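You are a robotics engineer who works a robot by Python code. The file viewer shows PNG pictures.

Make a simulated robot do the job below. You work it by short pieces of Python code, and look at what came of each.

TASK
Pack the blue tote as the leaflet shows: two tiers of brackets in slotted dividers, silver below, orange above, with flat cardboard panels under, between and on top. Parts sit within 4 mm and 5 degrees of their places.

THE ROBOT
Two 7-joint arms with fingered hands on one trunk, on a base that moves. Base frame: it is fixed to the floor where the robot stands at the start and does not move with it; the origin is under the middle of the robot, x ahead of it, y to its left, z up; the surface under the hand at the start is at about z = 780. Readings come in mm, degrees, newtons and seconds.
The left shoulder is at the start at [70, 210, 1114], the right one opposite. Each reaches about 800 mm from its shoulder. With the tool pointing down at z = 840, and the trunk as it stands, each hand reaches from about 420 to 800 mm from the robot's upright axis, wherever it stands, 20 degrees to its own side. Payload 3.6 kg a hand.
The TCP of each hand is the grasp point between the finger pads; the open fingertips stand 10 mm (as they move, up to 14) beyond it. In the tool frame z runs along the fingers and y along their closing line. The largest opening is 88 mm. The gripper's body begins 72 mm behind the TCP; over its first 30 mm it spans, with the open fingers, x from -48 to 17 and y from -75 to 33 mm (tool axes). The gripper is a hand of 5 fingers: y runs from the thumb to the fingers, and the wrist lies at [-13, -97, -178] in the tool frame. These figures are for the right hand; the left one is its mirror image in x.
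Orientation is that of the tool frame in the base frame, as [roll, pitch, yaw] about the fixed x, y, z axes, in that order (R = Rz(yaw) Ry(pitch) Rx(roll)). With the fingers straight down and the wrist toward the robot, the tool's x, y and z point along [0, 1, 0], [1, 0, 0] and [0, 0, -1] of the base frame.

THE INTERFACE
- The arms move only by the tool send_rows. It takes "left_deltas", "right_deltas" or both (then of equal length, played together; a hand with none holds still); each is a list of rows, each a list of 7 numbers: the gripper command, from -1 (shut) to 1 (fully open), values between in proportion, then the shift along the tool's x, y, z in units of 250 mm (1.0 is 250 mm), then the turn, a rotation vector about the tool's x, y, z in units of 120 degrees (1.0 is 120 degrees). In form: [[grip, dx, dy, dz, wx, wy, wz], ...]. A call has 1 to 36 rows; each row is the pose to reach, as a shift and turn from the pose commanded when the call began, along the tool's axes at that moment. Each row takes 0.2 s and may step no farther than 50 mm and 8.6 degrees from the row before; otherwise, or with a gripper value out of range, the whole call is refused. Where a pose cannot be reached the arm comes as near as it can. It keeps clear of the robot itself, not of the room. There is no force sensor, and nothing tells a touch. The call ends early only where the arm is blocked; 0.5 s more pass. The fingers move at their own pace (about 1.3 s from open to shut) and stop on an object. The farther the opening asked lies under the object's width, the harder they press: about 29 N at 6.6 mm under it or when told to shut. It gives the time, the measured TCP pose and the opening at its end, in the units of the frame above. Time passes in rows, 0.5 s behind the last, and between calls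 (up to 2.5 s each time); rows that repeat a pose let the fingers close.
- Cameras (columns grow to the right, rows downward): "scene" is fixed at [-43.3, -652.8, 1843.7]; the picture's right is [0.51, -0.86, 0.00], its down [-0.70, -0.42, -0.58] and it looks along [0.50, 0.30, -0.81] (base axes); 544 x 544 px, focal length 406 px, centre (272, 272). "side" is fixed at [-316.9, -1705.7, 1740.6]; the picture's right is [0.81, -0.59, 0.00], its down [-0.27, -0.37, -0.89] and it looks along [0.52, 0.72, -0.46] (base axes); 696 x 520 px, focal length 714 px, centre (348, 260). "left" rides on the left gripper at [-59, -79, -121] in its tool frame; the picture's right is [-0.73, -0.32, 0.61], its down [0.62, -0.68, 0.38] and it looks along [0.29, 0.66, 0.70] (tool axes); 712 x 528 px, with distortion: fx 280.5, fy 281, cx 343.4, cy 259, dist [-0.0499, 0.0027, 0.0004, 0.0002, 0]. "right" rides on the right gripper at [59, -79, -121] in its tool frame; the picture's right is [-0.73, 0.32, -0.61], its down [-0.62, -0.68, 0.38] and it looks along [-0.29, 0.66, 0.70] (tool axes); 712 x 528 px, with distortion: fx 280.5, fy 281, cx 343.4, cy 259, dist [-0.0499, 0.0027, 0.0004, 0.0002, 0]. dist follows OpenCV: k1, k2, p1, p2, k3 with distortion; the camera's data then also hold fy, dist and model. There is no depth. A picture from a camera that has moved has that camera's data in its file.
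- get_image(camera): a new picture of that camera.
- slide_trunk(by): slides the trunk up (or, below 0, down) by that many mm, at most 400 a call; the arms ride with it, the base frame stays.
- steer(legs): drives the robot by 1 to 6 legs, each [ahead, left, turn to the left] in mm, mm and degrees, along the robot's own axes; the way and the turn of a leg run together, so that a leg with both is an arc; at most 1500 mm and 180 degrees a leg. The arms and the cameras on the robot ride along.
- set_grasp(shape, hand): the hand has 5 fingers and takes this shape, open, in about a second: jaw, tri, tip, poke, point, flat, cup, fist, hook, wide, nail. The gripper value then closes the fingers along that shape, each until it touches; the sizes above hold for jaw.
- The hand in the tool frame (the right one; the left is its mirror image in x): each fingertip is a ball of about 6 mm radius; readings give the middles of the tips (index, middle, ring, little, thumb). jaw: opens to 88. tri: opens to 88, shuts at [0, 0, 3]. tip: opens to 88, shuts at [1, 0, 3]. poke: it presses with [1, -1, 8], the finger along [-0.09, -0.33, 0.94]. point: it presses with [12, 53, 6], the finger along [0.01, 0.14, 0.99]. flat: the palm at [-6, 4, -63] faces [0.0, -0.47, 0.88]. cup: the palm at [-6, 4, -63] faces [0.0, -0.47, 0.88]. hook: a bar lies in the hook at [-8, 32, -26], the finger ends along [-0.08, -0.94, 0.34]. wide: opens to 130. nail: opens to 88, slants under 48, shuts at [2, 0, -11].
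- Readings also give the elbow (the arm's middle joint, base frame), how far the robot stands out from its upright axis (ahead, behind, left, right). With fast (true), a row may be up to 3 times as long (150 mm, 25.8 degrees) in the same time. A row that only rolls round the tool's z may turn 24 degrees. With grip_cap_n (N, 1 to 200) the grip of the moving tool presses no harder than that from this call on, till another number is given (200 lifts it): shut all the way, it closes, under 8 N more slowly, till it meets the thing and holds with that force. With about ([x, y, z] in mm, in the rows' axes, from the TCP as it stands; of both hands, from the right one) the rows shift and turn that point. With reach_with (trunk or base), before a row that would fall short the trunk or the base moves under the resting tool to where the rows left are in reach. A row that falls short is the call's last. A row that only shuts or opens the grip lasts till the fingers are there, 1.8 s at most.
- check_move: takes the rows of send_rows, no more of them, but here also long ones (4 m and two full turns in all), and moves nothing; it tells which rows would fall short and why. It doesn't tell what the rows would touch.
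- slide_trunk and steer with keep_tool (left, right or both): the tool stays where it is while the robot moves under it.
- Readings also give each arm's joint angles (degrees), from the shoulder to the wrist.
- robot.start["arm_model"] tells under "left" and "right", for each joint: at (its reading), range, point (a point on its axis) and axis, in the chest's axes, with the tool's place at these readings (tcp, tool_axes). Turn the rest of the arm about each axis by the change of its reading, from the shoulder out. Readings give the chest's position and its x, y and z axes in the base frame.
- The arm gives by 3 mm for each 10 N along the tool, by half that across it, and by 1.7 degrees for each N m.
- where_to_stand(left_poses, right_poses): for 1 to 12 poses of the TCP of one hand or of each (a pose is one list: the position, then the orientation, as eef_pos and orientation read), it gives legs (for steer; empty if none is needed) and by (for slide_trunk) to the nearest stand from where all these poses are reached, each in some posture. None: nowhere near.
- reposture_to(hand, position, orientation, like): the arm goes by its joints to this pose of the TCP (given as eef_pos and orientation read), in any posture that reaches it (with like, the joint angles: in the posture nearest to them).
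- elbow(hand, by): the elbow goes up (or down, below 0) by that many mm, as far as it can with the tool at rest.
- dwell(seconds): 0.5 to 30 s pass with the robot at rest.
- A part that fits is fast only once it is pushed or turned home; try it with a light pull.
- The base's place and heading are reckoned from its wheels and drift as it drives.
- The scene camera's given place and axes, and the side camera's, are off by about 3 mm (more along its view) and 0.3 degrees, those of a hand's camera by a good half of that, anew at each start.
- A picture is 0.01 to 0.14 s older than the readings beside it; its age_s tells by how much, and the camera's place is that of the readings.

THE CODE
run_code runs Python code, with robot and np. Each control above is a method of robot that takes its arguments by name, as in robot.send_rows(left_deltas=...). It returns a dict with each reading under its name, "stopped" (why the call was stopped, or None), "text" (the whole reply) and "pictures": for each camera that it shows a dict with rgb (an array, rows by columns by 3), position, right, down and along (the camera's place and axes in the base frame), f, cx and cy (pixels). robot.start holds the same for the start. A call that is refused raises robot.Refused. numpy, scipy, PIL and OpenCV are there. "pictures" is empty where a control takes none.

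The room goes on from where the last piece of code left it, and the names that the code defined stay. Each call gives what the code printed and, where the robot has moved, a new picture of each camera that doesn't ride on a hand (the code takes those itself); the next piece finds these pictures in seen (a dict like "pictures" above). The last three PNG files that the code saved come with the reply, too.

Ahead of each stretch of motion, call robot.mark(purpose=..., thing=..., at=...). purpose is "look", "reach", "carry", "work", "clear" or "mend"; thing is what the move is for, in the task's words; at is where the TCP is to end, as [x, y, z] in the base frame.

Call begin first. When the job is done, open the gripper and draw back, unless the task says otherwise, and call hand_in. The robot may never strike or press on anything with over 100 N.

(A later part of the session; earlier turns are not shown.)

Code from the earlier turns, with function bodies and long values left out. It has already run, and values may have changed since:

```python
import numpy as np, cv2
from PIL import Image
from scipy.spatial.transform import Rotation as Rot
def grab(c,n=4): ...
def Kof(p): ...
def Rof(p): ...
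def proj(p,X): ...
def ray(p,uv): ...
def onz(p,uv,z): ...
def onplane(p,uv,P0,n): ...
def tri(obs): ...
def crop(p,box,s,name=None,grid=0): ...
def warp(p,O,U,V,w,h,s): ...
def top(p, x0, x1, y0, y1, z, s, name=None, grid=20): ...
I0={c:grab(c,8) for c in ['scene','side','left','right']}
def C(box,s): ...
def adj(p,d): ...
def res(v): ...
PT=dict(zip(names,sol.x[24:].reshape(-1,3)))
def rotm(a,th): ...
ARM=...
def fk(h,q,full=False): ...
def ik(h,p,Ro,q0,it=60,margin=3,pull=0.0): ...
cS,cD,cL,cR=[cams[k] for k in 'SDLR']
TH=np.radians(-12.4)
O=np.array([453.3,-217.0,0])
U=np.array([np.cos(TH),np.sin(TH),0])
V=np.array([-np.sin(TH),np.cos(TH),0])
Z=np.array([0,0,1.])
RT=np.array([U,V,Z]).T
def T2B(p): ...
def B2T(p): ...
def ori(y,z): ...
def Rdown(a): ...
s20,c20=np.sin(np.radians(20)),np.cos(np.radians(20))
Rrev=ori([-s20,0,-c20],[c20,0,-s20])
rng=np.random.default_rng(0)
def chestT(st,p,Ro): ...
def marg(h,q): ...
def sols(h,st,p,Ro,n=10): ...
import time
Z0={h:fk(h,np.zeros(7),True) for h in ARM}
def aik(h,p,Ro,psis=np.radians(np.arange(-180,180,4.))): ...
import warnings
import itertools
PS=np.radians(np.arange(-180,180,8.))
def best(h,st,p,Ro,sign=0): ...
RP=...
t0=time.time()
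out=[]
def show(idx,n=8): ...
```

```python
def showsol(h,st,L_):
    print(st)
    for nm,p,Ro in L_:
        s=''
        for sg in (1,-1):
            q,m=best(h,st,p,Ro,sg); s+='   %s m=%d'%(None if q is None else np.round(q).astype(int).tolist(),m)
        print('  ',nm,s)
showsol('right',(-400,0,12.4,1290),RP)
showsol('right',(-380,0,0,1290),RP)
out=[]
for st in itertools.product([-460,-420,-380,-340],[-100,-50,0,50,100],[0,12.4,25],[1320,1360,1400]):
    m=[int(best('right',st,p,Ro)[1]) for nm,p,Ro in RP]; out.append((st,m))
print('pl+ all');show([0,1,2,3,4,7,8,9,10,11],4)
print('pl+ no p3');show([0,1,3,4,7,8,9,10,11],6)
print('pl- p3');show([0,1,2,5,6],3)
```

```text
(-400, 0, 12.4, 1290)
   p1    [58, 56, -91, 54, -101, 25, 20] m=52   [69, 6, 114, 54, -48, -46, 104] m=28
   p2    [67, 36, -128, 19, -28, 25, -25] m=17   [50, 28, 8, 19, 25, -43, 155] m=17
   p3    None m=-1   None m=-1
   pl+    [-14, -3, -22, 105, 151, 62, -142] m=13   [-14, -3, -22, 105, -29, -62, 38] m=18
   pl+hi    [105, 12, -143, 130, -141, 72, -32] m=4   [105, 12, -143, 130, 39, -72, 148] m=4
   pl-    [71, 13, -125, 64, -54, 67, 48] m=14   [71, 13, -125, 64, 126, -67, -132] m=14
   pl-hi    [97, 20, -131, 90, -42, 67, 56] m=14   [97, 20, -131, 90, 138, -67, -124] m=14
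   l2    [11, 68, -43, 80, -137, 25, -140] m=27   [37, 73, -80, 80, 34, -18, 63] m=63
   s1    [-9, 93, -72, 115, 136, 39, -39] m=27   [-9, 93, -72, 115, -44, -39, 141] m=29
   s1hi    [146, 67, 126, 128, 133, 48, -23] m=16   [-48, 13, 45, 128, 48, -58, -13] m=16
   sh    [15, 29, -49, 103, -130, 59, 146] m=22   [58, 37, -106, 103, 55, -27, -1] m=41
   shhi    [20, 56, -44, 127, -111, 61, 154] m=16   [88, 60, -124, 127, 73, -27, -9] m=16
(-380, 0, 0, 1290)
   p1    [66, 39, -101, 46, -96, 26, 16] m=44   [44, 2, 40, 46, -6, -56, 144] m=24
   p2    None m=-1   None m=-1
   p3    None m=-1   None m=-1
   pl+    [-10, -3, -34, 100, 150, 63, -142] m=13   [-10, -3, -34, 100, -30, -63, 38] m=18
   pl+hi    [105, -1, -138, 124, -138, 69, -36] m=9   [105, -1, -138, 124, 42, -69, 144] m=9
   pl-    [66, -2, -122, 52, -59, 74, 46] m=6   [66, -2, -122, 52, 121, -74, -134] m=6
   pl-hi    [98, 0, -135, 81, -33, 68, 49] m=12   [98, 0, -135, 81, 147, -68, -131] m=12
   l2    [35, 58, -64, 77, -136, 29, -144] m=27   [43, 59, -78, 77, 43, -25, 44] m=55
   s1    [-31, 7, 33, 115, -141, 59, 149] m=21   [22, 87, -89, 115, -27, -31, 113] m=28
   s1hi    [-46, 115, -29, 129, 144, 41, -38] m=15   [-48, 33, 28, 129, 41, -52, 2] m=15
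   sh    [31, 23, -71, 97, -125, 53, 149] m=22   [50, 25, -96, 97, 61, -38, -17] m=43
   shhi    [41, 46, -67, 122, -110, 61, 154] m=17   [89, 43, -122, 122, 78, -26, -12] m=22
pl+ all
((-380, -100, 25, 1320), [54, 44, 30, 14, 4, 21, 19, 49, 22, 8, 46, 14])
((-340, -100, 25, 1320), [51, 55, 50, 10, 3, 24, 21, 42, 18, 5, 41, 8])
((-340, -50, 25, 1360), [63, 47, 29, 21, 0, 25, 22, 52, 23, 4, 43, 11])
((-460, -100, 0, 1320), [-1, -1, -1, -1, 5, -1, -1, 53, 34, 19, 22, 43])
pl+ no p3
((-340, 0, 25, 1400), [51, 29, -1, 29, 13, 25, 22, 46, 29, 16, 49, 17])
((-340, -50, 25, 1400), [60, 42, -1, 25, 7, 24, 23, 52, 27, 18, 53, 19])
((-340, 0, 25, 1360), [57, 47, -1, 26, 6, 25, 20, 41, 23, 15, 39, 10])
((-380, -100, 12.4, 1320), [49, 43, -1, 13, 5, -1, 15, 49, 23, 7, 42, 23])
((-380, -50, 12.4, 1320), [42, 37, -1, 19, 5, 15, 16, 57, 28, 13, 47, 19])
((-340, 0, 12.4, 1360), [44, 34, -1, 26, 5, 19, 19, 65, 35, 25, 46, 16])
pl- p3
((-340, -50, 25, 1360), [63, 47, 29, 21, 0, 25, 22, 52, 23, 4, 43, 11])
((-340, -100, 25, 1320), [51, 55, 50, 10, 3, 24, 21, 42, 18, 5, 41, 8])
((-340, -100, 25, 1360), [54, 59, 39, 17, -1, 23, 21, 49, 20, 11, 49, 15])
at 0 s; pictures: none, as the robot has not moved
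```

```python
def Rtilt(a,t):  # y axis at angle a; lean about the tool's y by t
    return Rdown(a)@rotm([0,1,0],np.radians(t))
LP=[('SA',(-94,270,810),Rdown(-90)),('SAhi',(-94,270,950),Rdown(-90)),('SC',(246,292,810),Rdown(-90)),('SD',(128,401,810),Rdown(-90)),('O4',(225,487,810),Rdown(-90)),('O5',(90,520,810),Rdown(0)),('SE',(355,508,810),Rdown(-90)),('SEt',(355,508,810),Rtilt(-90,25)),('O6',(430,371,810),Rdown(-27)),
('nl',(-50,100,820),Rdown(-90)),('nlhi',(-50,100,950),Rdown(-90)),('nr',(-50,-100,820),Rdown(-90)),('nrhi',(-50,-100,950),Rdown(-90)),('fr',(50,-100,820),Rdown(-90)),('fl',(50,100,820),Rdown(-90)),('flhi',(50,100,950),Rdown(-90))]
print(Rtilt(-90,25)[:,2],[l[0] for l in LP])
out=[]
for st in itertools.product([-490,-440,-390,-340,-290],[0,60,120,180,240],[-25,-12,0,12.4],[1114,1200,1290]):
    m=[int(best('left',st,p,Ro)[1]) for nm,p,Ro in LP]; out.append((st,m))
base=[0,1,2,3,4,5,9,10,11,12,13,14,15]
print('near');show(base,8)
print('all tilt');show(base+[7,8],6)
print('all');show(base+[6,8],4)
print('far only');show([6,8,14,15],6)
```

```text
[ 0.4  0.  -0.9] ['SA', 'SAhi', 'SC', 'SD', 'O4', 'O5', 'SE', 'SEt', 'O6', 'nl', 'nlhi', 'nr', 'nrhi', 'fr', 'fl', 'flhi']
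near
((-490, 0, -25, 1114), [24, 18, -1, -1, -1, 40, -1, -1, -1, 18, 13, 27, 22, 42, 34, 33])
((-490, 0, -25, 1200), [33, 20, -1, -1, -1, 49, -1, -1, -1, 27, 15, 36, 24, 44, 44, 31])
((-490, 0, -25, 1290), [47, 27, -1, -1, -1, 38, -1, -1, -1, 41, 22, 50, 31, 49, 47, 37])
((-490, 0, -12, 1114), [28, 22, -1, -1, -1, 49, -1, -1, -1, 26, 22, 39, 34, 40, 33, 24])
((-490, 0, -12, 1200), [37, 24, -1, -1, -1, 55, -1, -1, -1, 35, 23, 45, 36, 41, 37, 30])
((-490, 0, -12, 1290), [46, 31, -1, -1, -1, 33, -1, -1, -1, 49, 30, 48, 42, 37, 42, 35])
((-490, 0, 0, 1114), [26, 26, -1, -1, -1, 44, -1, -1, -1, 36, 29, 38, 39, 29, 34, 25])
((-490, 0, 0, 1200), [36, 23, -1, -1, -1, 48, -1, -1, -1, 41, 34, 37, 39, 24, 35, 31])
all tilt
((-490, 0, -25, 1114), [24, 18, -1, -1, -1, 40, -1, -1, -1, 18, 13, 27, 22, 42, 34, 33])
((-490, 0, -25, 1200), [33, 20, -1, -1, -1, 49, -1, -1, -1, 27, 15, 36, 24, 44, 44, 31])
((-490, 0, -25, 1290), [47, 27, -1, -1, -1, 38, -1, -1, -1, 41, 22, 50, 31, 49, 47, 37])
((-490, 0, -12, 1114), [28, 22, -1, -1, -1, 49, -1, -1, -1, 26, 22, 39, 34, 40, 33, 24])
((-490, 0, -12, 1200), [37, 24, -1, -1, -1, 55, -1, -1, -1, 35, 23, 45, 36, 41, 37, 30])
((-490, 0, -12, 1290), [46, 31, -1, -1, -1, 33, -1, -1, -1, 49, 30, 48, 42, 37, 42, 35])
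all
((-490, 0, -25, 1114), [24, 18, -1, -1, -1, 40, -1, -1, -1, 18, 13, 27, 22, 42, 34, 33])
((-490, 0, -25, 1200), [33, 20, -1, -1, -1, 49, -1, -1, -1, 27, 15, 36, 24, 44, 44, 31])
((-490, 0, -25, 1290), [47, 27, -1, -1, -1, 38, -1, -1, -1, 41, 22, 50, 31, 49, 47, 37])
((-490, 0, -12, 1114), [28, 22, -1, -1, -1, 49, -1, -1, -1, 26, 22, 39, 34, 40, 33, 24])
far only
((-290, 240, -25, 1200), [-1, -1, 43, 27, 35, 8, 14, 45, 52, 14, 0, 22, 21, 26, 24, 12])
((-290, 240, -25, 1114), [-1, -1, 38, 17, 38, -1, 14, 40, 44, 3, -1, 21, 21, 28, 15, 10])
((-290, 240, -12, 1114), [-1, -1, 36, 23, 27, -1, 8, 39, 44, 12, 7, -1, -1, -1, 25, 21])
((-290, 180, -25, 1114), [-1, -1, 34, 22, 32, 4, 4, 31, 45, -1, -1, 27, 26, 37, 7, 1])
((-490, 0, -25, 1114), [24, 18, -1, -1, -1, 40, -1, -1, -1, 18, 13, 27, 22, 42, 34, 33])
((-490, 0, -25, 1200), [33, 20, -1, -1, -1, 49, -1, -1, -1, 27, 15, 36, 24, 44, 44, 31])
at 0 s; pictures: none, as the robot has not moved
```

```python
def pose_of(r,h):
    return np.array(r[h+'_eef_pos'],float),Rot.from_euler('xyz',r[h+'_orientation'],degrees=True).as_matrix()
LAST=robot.start
for h,nm,cam in [('right','a.png',cD),('left','b.png',cD)]:
    p,Ro=pose_of(LAST,h); s=4
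    im=np.ascontiguousarray(warp(cam,p+Ro@[0,-170,-240],Ro[:,1],Ro[:,2],260,270,s))
    for y in range(-160,90,20):
        cv2.putText(im,str(y),((y+170)*s-10,12),0,.4,(255,255,0),1)
        for z in range(-240,30,20): cv2.circle(im,((y+170)*s,(z+240)*s),2,(255,0,255),-1)
    for z in range(-220,30,20): cv2.putText(im,str(z),(0,(z+240)*s),0,.4,(255,255,0),1)
    Image.fromarray(im).save(nm)
print('leg foot',B2T(onz(cS,(156,335),0)),B2T(onz(cD,(201,420),0)),'right leg',B2T(onz(cS,(318,498),0)),B2T(onz(cS,(340,520),0)))
print('fence post',B2T(tri([(cS,(205,155)),(cD,(327,195))])[0]))
for uv in [(0,110),(35,97),(150,180)]: print('floor fence',B2T(onz(cS,uv,0)))
print('fence foot side',B2T(onz(cD,(60,398),0)),B2T(onz(cD,(180,375),0)))
```

```text
leg foot [-97.4 518.8   0. ] [-98.7 517.8   0. ] right leg [-102.2 -532.1    0. ] [-102.3 -642.4    0. ]
fence post [436.7 590.8 774.6]
floor fence [ 274.  2957.1    0. ]
floor fence [ 550.2 2928.3    0. ]
floor fence [ 582.5 1465.1    0. ]
fence foot side [-569.6  867.4    0. ] [-112.   828.3    0. ]
at 0 s; pictures: a.png, b.png
```

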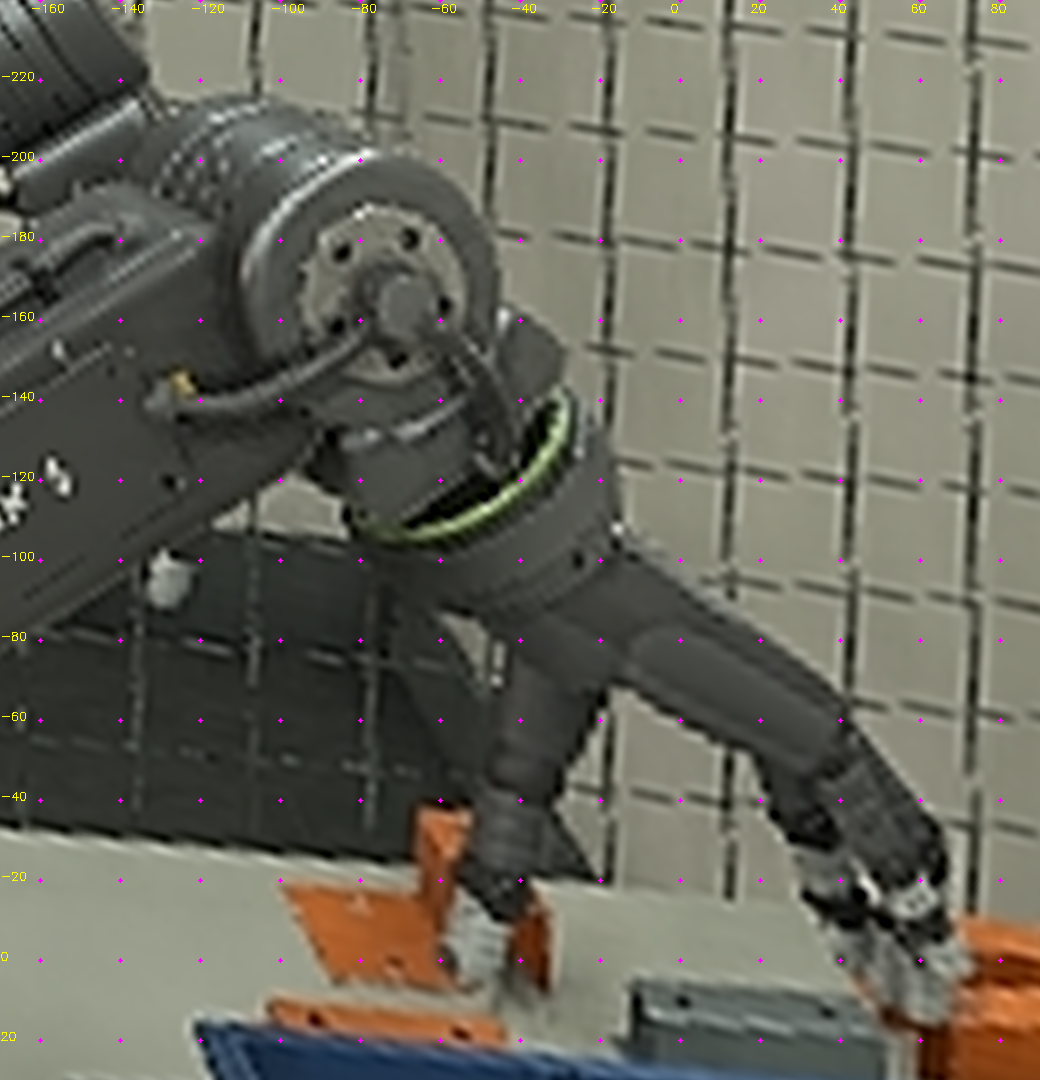

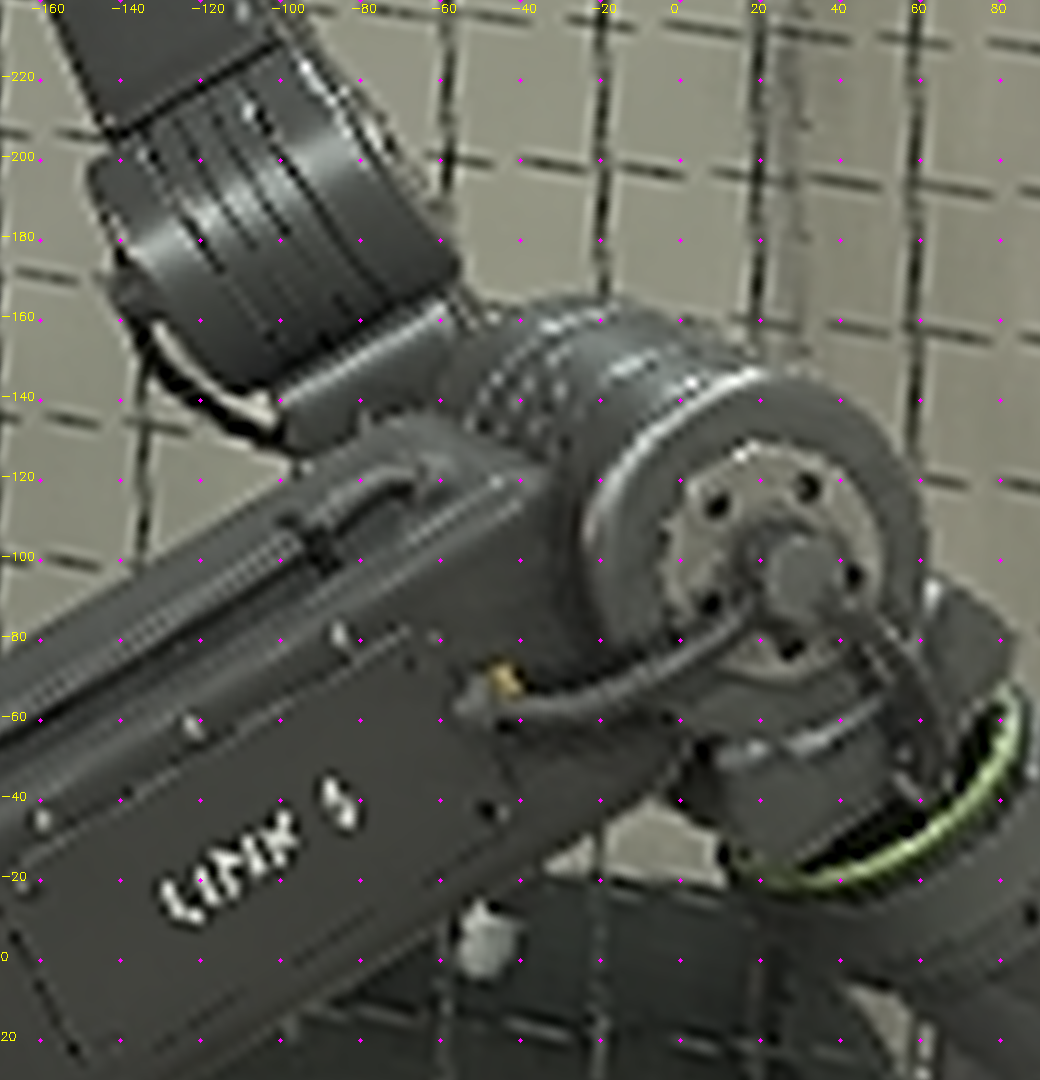

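```python
from scipy.spatial.transform import Slerp
GRIP={'left':1.0,'right':1.0}
def T2B(p): return O+RT@np.array(p,float)
def B2T(p): return RT.T@(np.array(p,float)-O)
def poseT(h,r=None):
    p,Ro=pose_of(r or LAST,h); return B2T(p),RT.T@Ro
def wp(p,R=None,g=None,v=45,w=7.5,hold=0): return dict(p=np.array(p,float),R=R,g=g,v=v,w=w,hold=hold)
def path(h,wps,smooth=1.5,start=None):
    p,Ro=start or poseT(h); g=GRIP[h]; ts=[0];Ps=[p];Rs=[Ro];Gs=[g]
    for w in wps:
        R1=Rs[-1] if w['R'] is None else w['R']; g1=Gs[-1] if w['g'] is None else w['g']
        dt=max(np.linalg.norm(w['p']-Ps[-1])/w['v'],np.degrees(Rot.from_matrix(Rs[-1].T@R1).magnitude())/w['w'],0.05)
        ts.append(ts[-1]+dt);Ps.append(w['p']);Rs.append(R1);Gs.append(g1)
        if w['hold']: ts.append(ts[-1]+w['hold']);Ps.append(w['p']);Rs.append(R1);Gs.append(g1)
    ts=np.array(ts);Ps=np.array(Ps); sl=Slerp(ts,Rot.from_matrix(np.array(Rs))); Tt=ts[-1]+smooth
    def at(t):
        tt=np.clip(t-np.linspace(0,smooth,7),0,ts[-1])
        return np.array([np.interp(tt,ts,Ps[:,i]).mean() for i in range(3)]),sl(tt).mean().as_matrix(),float(np.interp(tt,ts,Gs).mean())
    return at,Tt
def plan(left=None,right=None,smooth=1.5,starts={}):
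    P={h:path(h,w,smooth,starts.get(h)) for h,w in (('left',left),('right',right)) if w}
    n=int(np.ceil(max(T for _,T in P.values())-1e-6))
    return {h:[at(T*(i+1)/n) for i in range(n)] for h,(at,T) in P.items()}
def torows(seq,start):
    p0,R0=start
    return [[float(np.clip(g,-1,1))]+list(R0.T@(p-p0)/250)+list(np.degrees(Rot.from_matrix(R0.T@Ro).as_rotvec())/120) for p,Ro,g in seq]
def check(**k):
    pl=plan(**k); a={}
    for h,s in pl.items():
        st=max(1,int(np.ceil(len(s)/36))); a[h+'_deltas']=torows(s[::-1][::st][::-1],poseT(h))
    r=robot.check_move(**a); print(len(s),'rows:',r['text']); return pl
def status(hs=('left','right')):
    for h in hs:
        p,Ro=poseT(h); print(h,'T',np.round(p,1),'y',np.round(Ro[:,1],3).tolist(),'z',np.round(Ro[:,2],3).tolist(),'w',LAST[h+'_width'],'q',LAST[h+'_joint angles'],'elb',np.round(B2T(LAST[h+'_elbow'])))
    print('t',LAST['t'],'chest',np.round(B2T(LAST['chest position'])),'stopped',LAST['stopped'])
def go(left=None,right=None,smooth=1.5,quiet=False,**kw):
    global LAST
    pl=plan(left,right,smooth); n=len(next(iter(pl.values()))); nch=int(np.ceil(n/36)); cut=np.linspace(0,n,nch+1).round().astype(int)
    for a,b in zip(cut[:-1],cut[1:]):
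        LAST=robot.send_rows(**{h+'_deltas':torows(s[a:b],poseT(h)) for h,s in pl.items()},**kw)
        for h,s in pl.items(): GRIP[h]=s[b-1][2]
        err={h:np.linalg.norm(poseT(h)[0]-s[b-1][0]) for h,s in pl.items()}
        if LAST['stopped'] or max(err.values())>6:
            print('!!!',LAST['text']); status(pl.keys()); raise RuntimeError('stopped or short %s'%err)
    if not quiet: status(pl.keys())
    return LAST
def mark(purpose,thing,pT): robot.mark(purpose=purpose,thing=thing,at=[float(round(x,1)) for x in T2B(pT)])
def Rpitch(a,t): # y at angle a, fingers raised by t toward y
    return Rdown(a)@rotm([1,0,0],-np.radians(t))
HS=np.array([[0,-50,1,7],[0,-45,-25,10],[0,-35,-60,13],[5,49,2,7],[-9,50,3,7],[-23,50,0,7],[-36,48,-16,7],[8,45,-30,10],[-38,42,-35,10],[8,20,-62,14],[-36,20,-62,14],[-13,-10,-85,22],[-13,-48,-113,34],[-13,-70,-143,35],[-13,-97,-178,48],[59,-79,-121,20]],float)
def handpts(h,p,Ro):
    X=HS[:,:3]*([1,1,1] if h=='right' else [-1,1,1]); return p+X@Ro.T,HS[:,3]
LF=[B2T(PT[k]) for k in ('lfBL','lfBR','lfTL')]; LFx=(LF[1]-LF[0]); LFw=np.linalg.norm(LFx); LFx/=LFw; LFy=LF[2]-LF[0]; LFy-=LFx*(LFy@LFx); LFh=np.linalg.norm(LFy); LFy/=LFh; LFn=np.cross(LFx,LFy)
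def dbox(X,lo,hi): return np.linalg.norm(np.maximum(0,np.maximum(np.array(lo)-X,X-np.array(hi))),axis=-1)
def denv(X):
    Y=(X-LF[0])@np.array([LFx,LFy,LFn]).T
    d={'leaf':dbox(Y,[0,0,-5],[LFw,LFh,0]),'table':X[:,2]-781,'fence':790-X[:,1]}
    d['tote']=np.min([dbox(X,[100,-161,780],[111,161,904]),dbox(X,[-111,-161,780],[-100,161,904]),dbox(X,[-111,150,780],[111,161,904]),dbox(X,[-111,-161,780],[111,-150,904])],0)
    d['div']=dbox(X,[-92,-536,780],[152,-235,833]); d['tab2']=dbox(X,[-165,-1500,0],[520,-580,843])
    return d
def clear(h,seq):
    o={}
    for i,(p,Ro,g) in enumerate(seq):
        X,r=handpts(h,p,Ro)
        for k,d in denv(X).items():
            j=(d-r).argmin()
            if k not in o or (d-r)[j]<o[k][0]: o[k]=(round(float((d-r)[j])),i,int(j))
    return o
print(LFw,LFh,LFn)
Rl=Rpitch(0,25); print(Rl)
camT=np.array([112,120,985]); pl_=camT-Rl@np.array([-59,-79,-121]); print(pl_)
pl=check(left=[wp(pl_,Rl)]); print(clear('left',pl['left']))
def simcam(h,p,Ro):
    ref=I0[h]; p0,R0=pose_of(robot.start,h); q=dict(ref); pb=T2B(p); Rb=RT@Ro
    q['position']=pb+Rb@(R0.T@(ref['position']-p0))
    for k in ('right','down','along'): q[k]=Rb@R0.T@ref[k]
    return q
cq=simcam('left',pl_,Rl)
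for a,b in [(55,45),(55,130),(0,0),(105,175),(105,0),(260,130),(260,45)]: print((a,b),proj(cq,T2B(LF[0]+a*LFx+b*LFy)))
for P_ in [(100,50,900),(100,-50,900),(100,150,900),(0,150,900)]: print(P_,proj(cq,T2B(P_)))
```

```text
422.3014745406909 301.62287223702975 [-0.9 -0.1  0.5]
[[ 0.   0.9  0.4]
 [ 1.   0.   0. ]
 [ 0.   0.4 -0.9]]
[234.7 179.  908.7]
10 rows: every row is in reach
left fingertips at the last pose, as now bent (base frame): [[763.0, -106.0, 929.0], [768.0, -93.0, 928.0], [769.0, -79.0, 931.0], [764.0, -64.0, 945.0], [676.0, -82.0, 888.0]]
{'leaf': (22, 9, 4), 'table': (99, 9, 0), 'fence': (550, 9, 14), 'tote': (21, 6, 0), 'div': (366, 9, 15), 'tab2': (691, 5, 15)}
(55, 45) [452.5 344.1]
(55, 130) [373.6 255.4]
(0, 0) [434.7 435.3]
(105, 175) [382.9 164.6]
(105, 0) [557.3 350.4]
(260, 130) [606.7  42.9]
(260, 45) [709.8 135.9]
(100, 50, 900) [-10000. -10000.]
(100, -50, 900) [-10000. -10000.]
(100, 150, 900) [644.8 889.7]
(0, 150, 900) [-10000. -10000.]
at 0 s; pictures: scene, side
```

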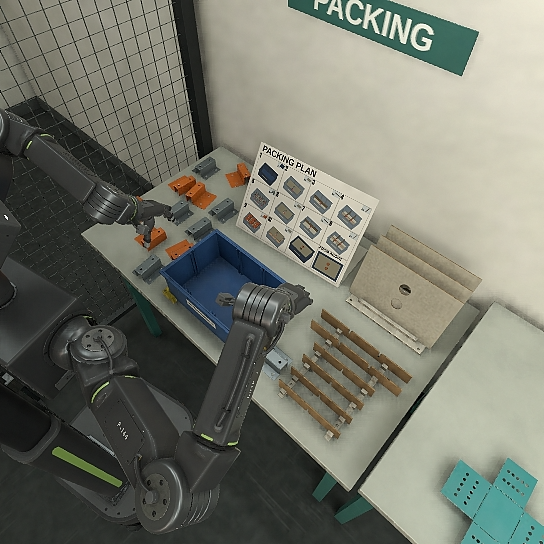

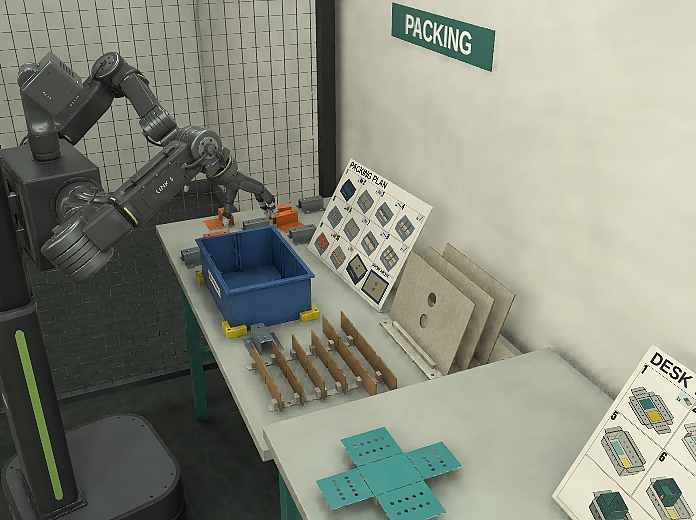

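```python
VIEWS=[]
def look(c,n=4,tag=''):
    p=grab(c,n); p['cam']=c; p['tag']=tag; p['O']=O.copy(); p['TH']=TH; p['pose']={h:pose_of(LAST,h) for h in ('left','right')}; VIEWS.append(p); return p
pend=np.array([228,205,912.])
mark('look','leaflet',pend)
go(left=[wp((70,180,985),Rpitch(8,6))])
L1=look('left',6,'ribs')
go(left=[wp((140,195,965),Rpitch(4,18)),wp(pend,Rl,v=35)])
L2=look('left',8,'leaf')
Image.fromarray(L1['rgb']).resize((1424,1056),Image.BICUBIC).save('a.png')
Image.fromarray(L2['rgb']).resize((1424,1056),Image.BICUBIC).save('b.png')
im=warp(L2,T2B(LF[0]+190*LFy),RT@LFx,-RT@LFy,220,190,7); Image.fromarray(im).save('c.png')
```

```text
left T [ 71.9 181.8 985.6] y [0.985, 0.136, 0.106] z [0.105, 0.016, -0.994] w 87.5 q [115.8, 8.8, -113.6, 94.2, -111.0, 63.2, -89.8] elb [-193.  413. 1239.]
t 2.5 chest [-487.  114. 1114.] stopped None
left T [226.8 204.8 909. ] y [0.908, -0.002, 0.419] z [0.419, -0.001, -0.908] w 87.6 q [96.6, 0.2, -121.0, 60.1, -140.5, 37.3, -88.5] elb [-160.  379. 1138.]
t 4.4 chest [-487.  113. 1114.] stopped None
at 4 s; pictures: scene, side, a.png, b.png, c.png
```

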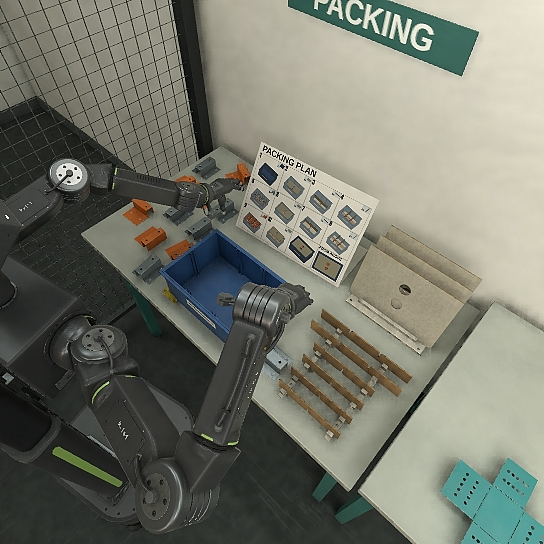

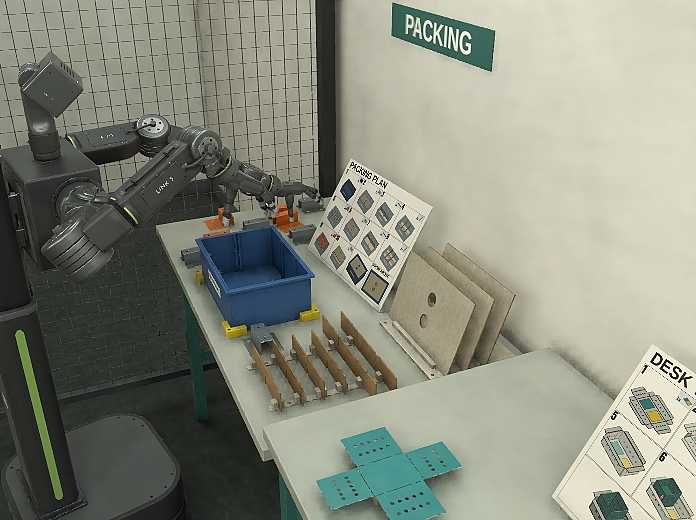

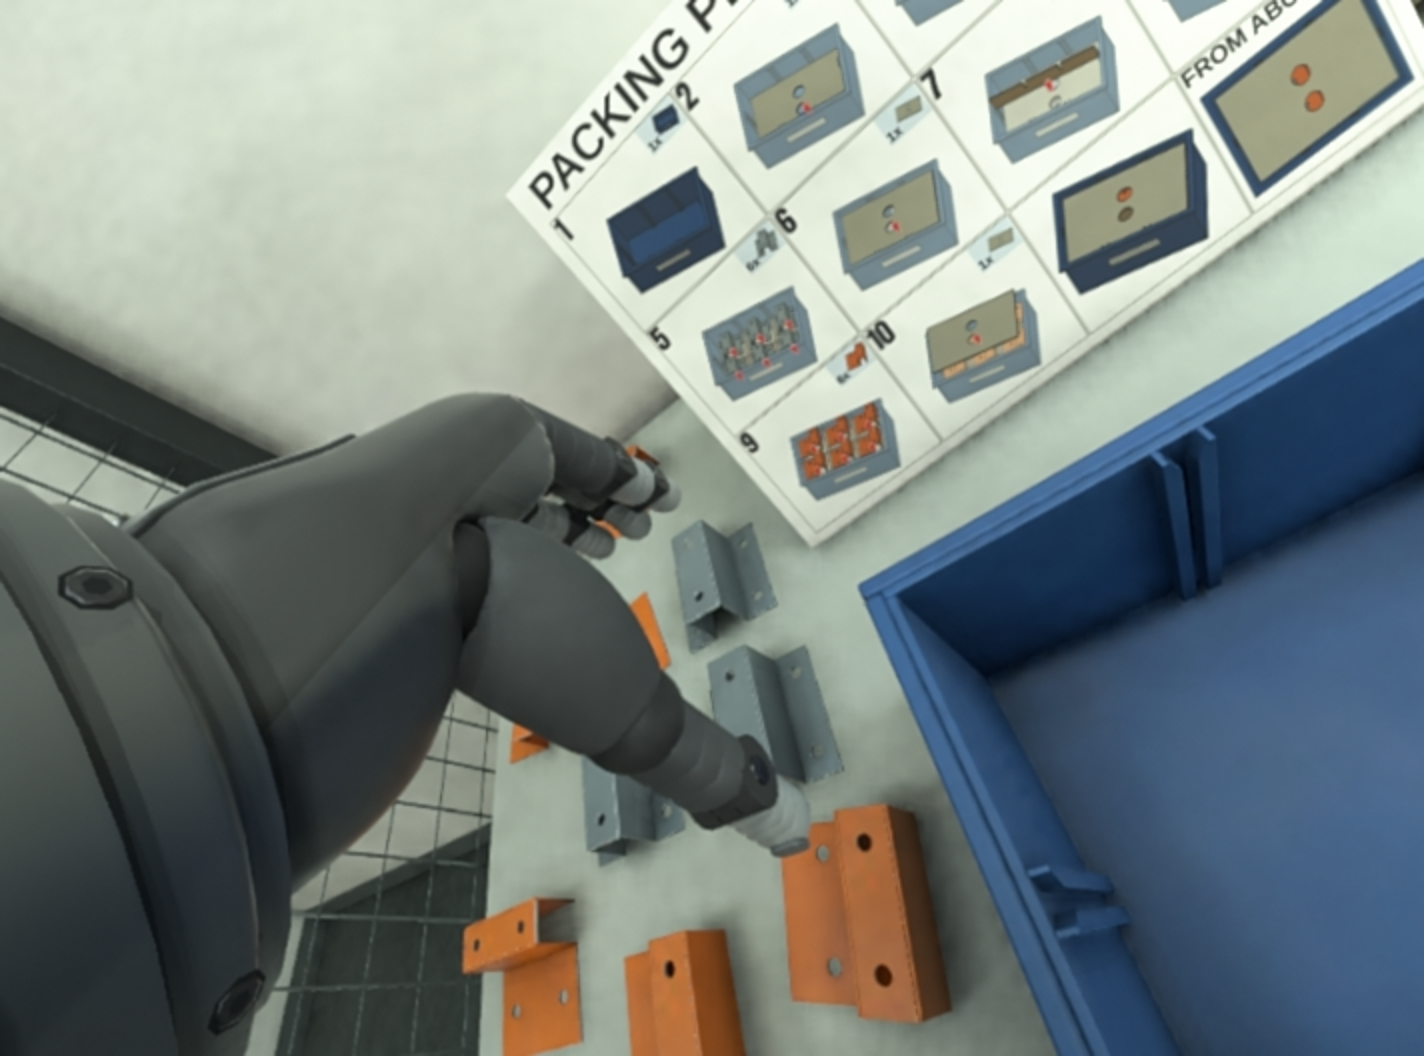

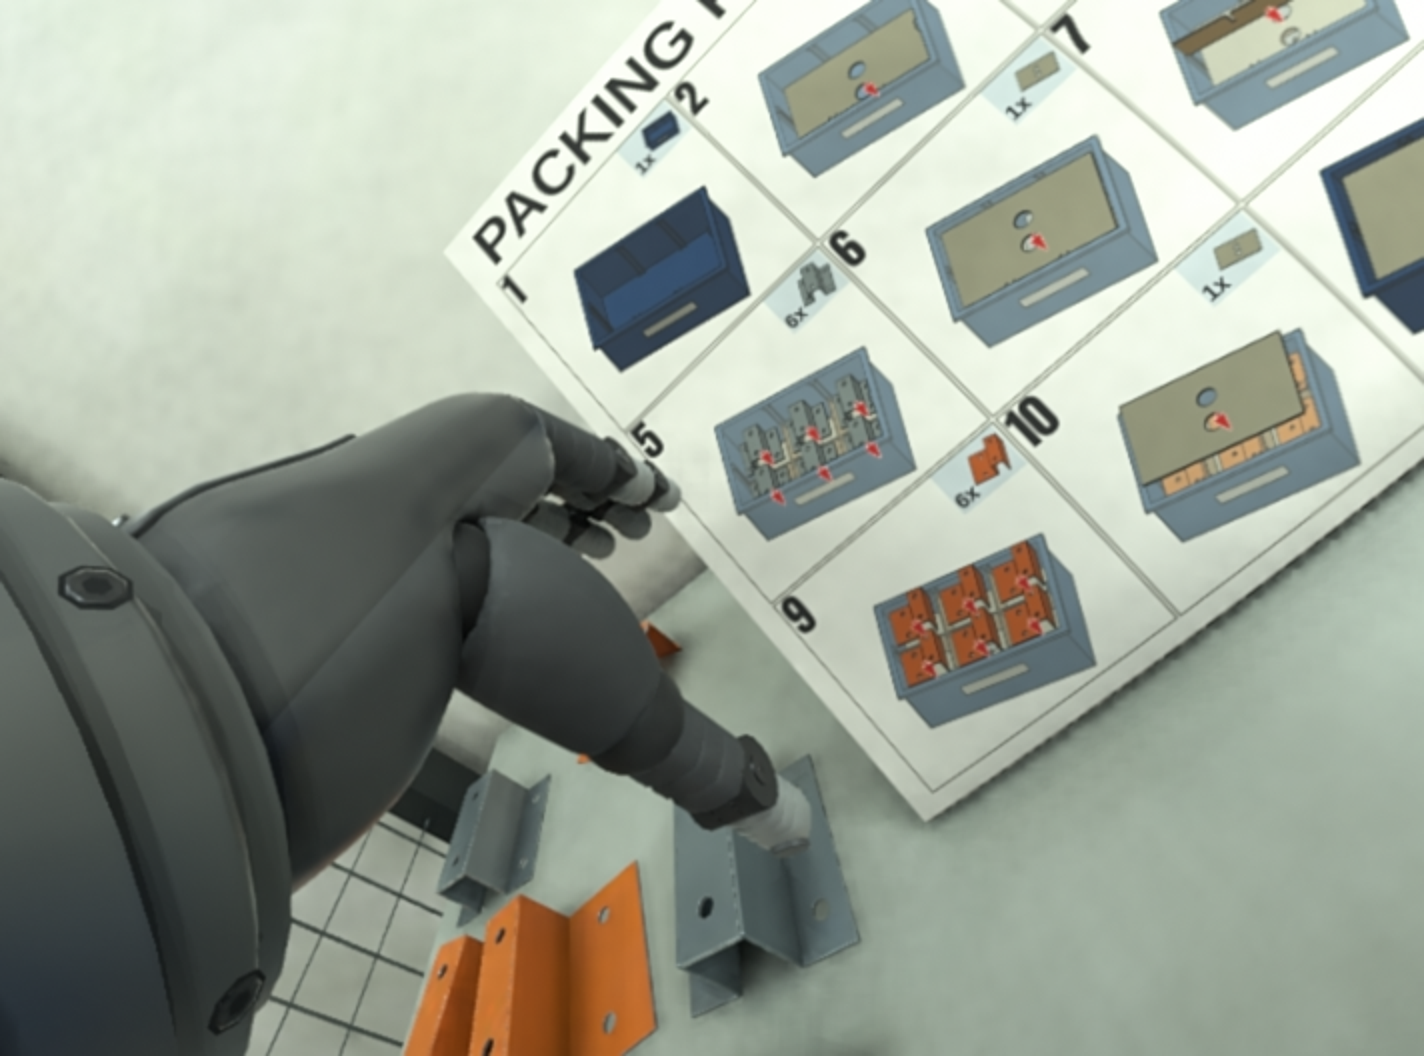

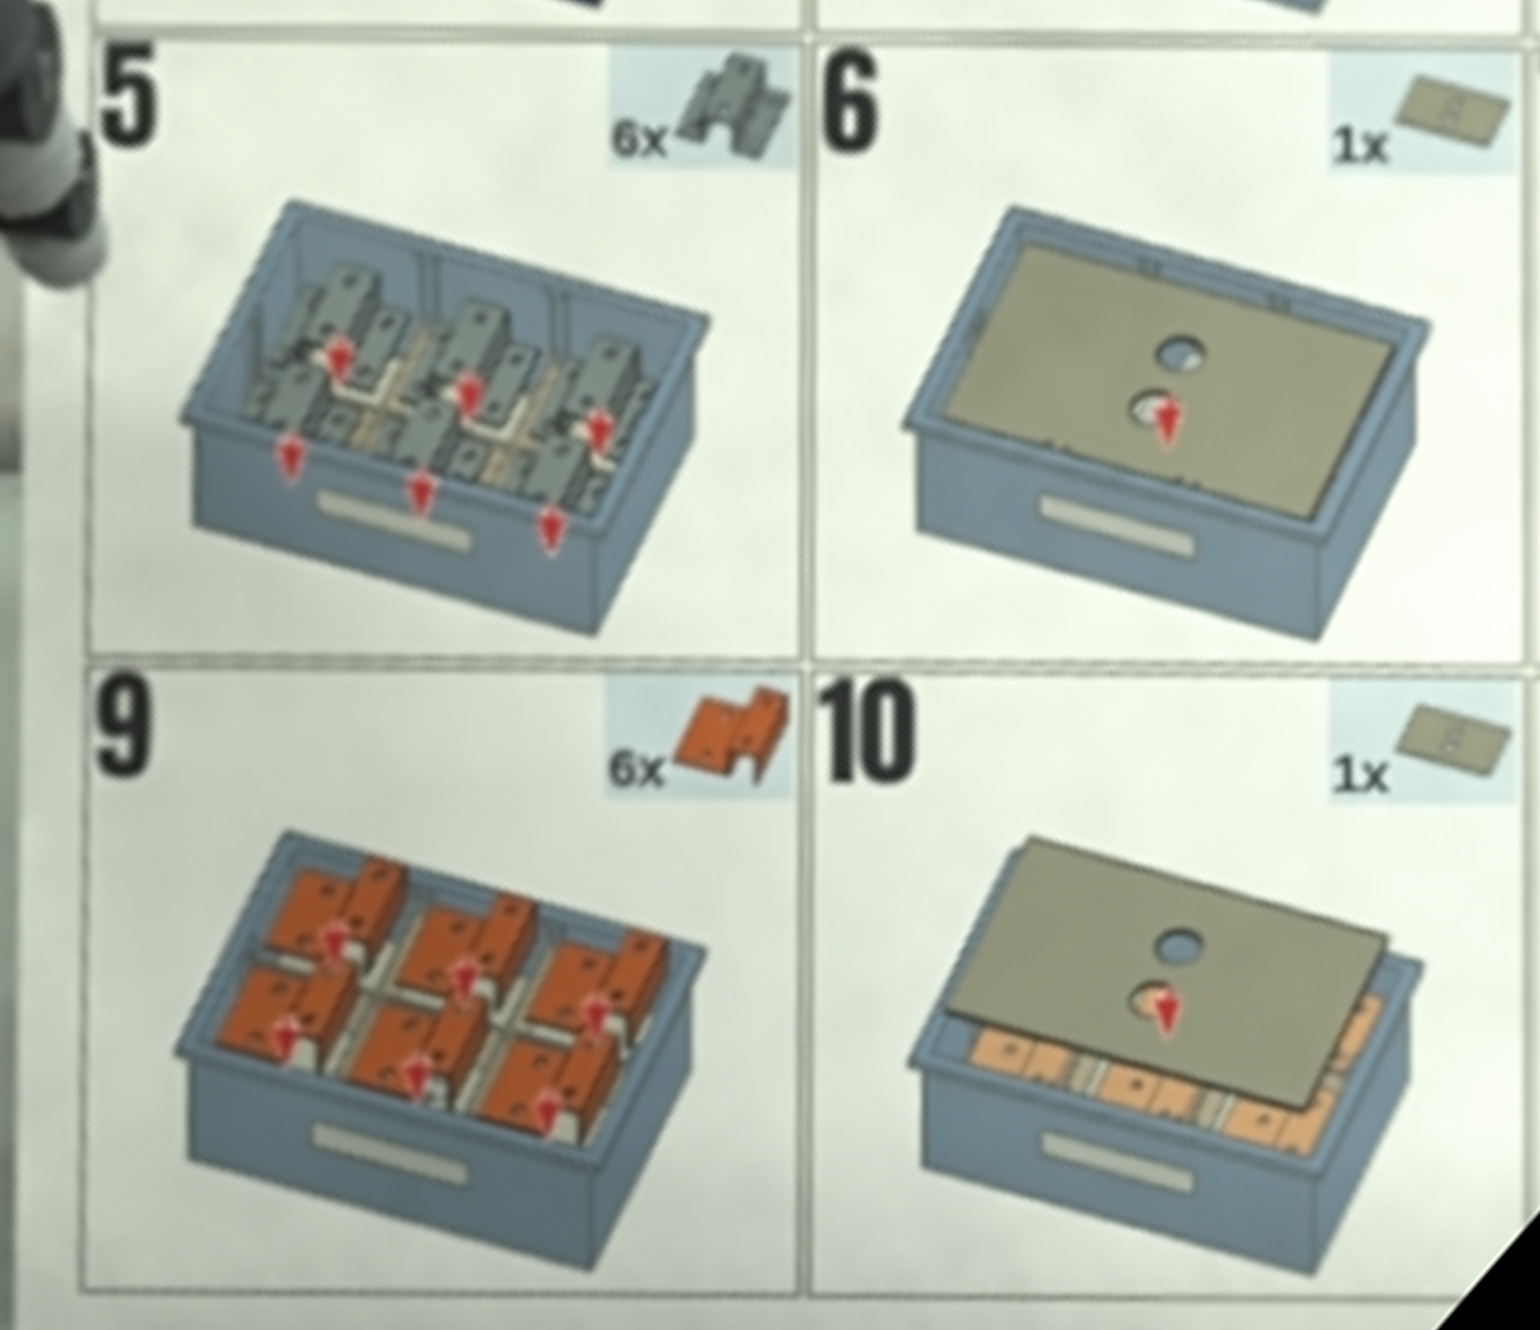

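```python
crop(L1,(380,360,620,528),6,'a.png',10)
crop(L1,(410,190,660,360),6,'b.png',10)
crop(L2,(195,360,445,528),6,'c.png',10)
S1=look('scene',6); D1=look('side',6)
```

```text
at 4 s; pictures: a.png, b.png, c.png
```

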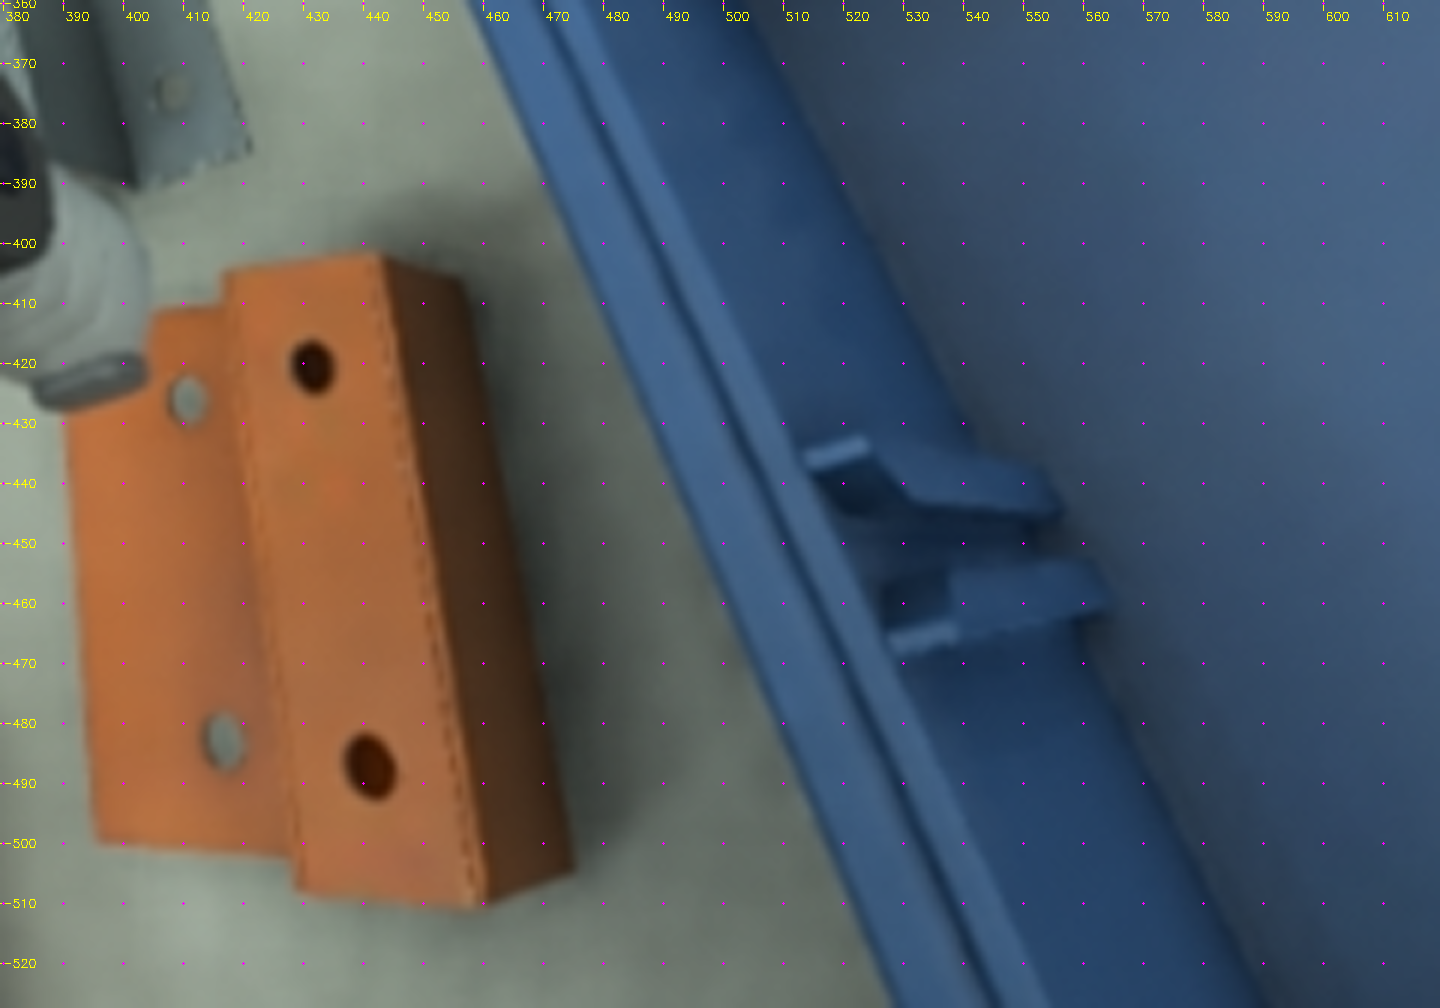

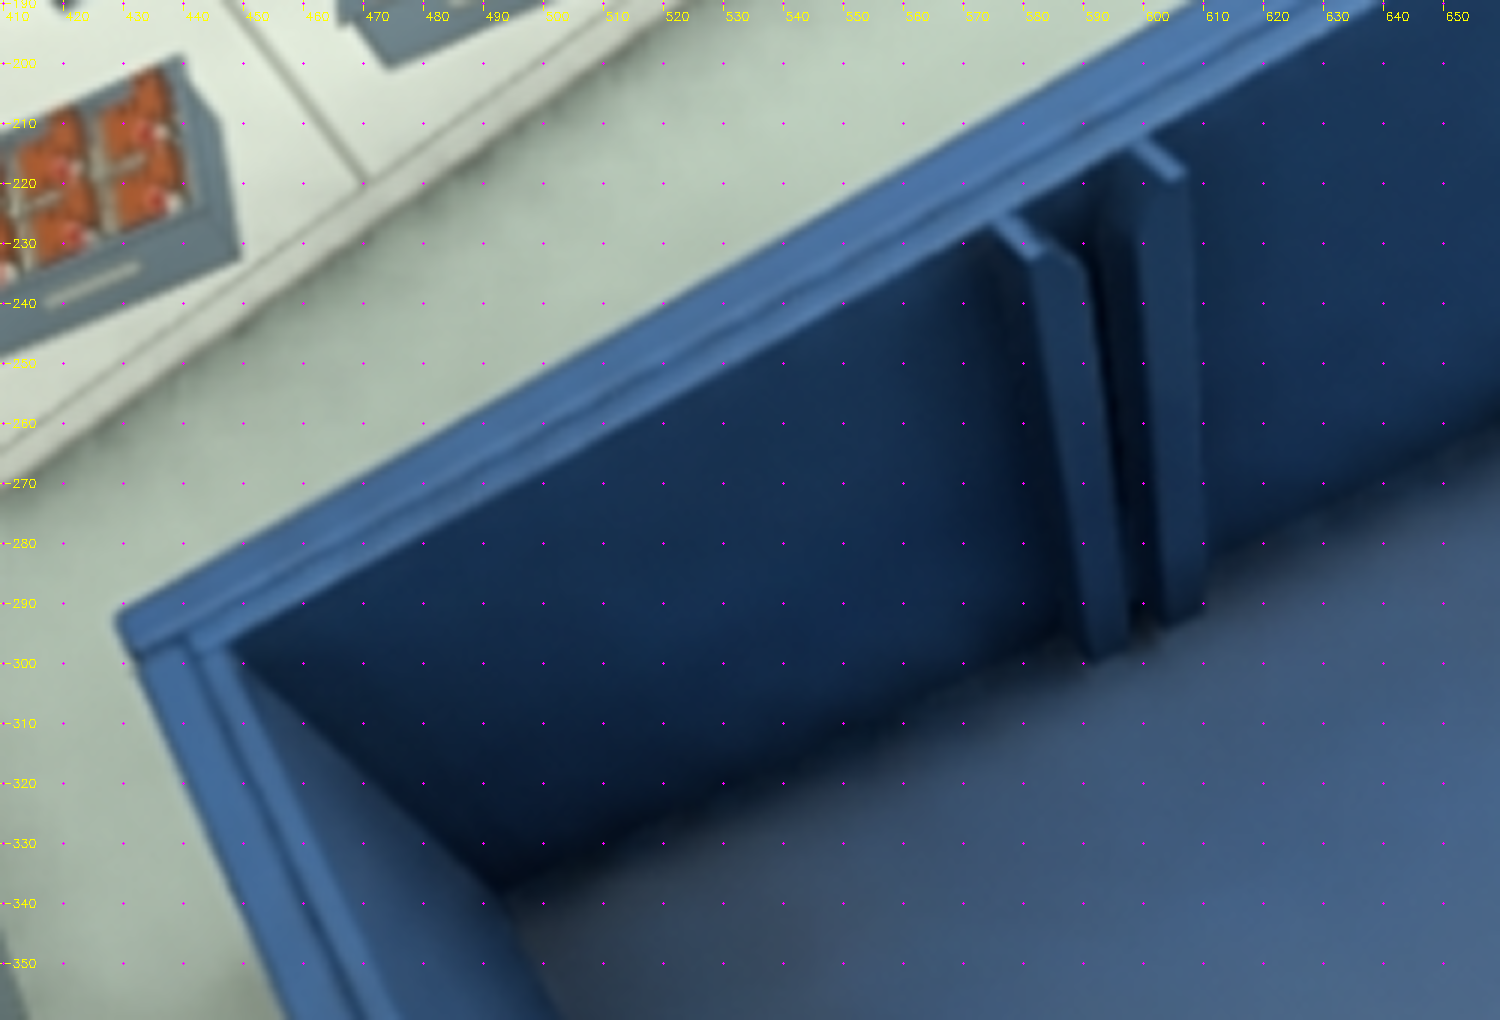

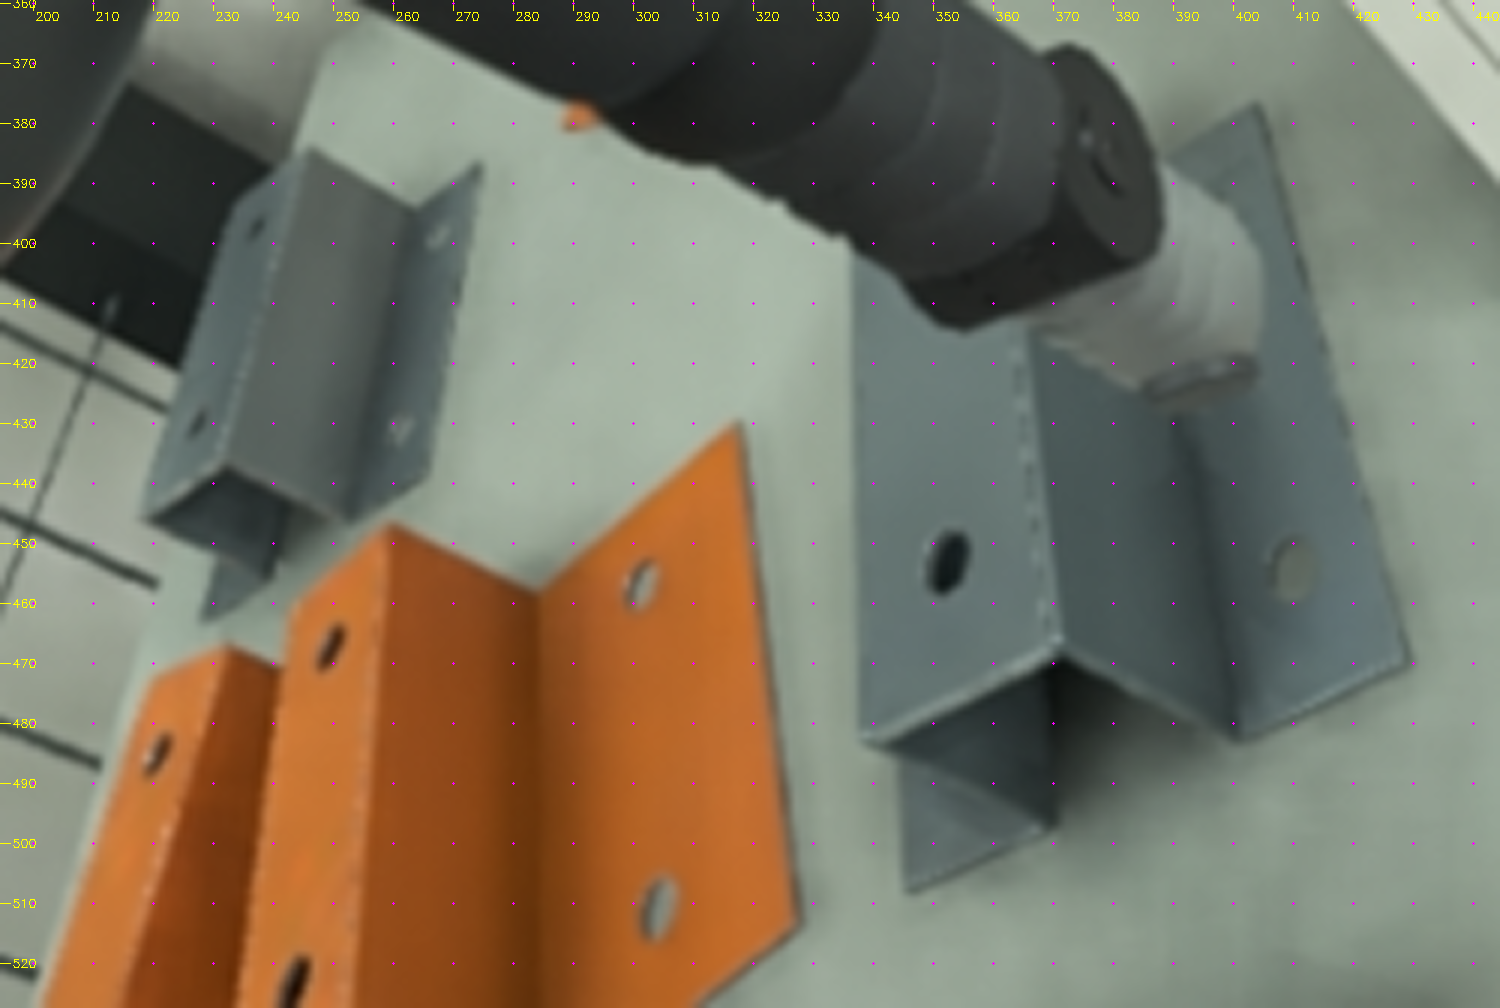

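```python
crop(L1,(220,240,440,528),5,'a.png',10)
crop(S1,(110,145,260,295),9,'b.png',10)
crop(I0['left'],(440,100,600,240),9,'c.png',10)
```

```text
at 4 s; pictures: a.png, b.png, c.png
```

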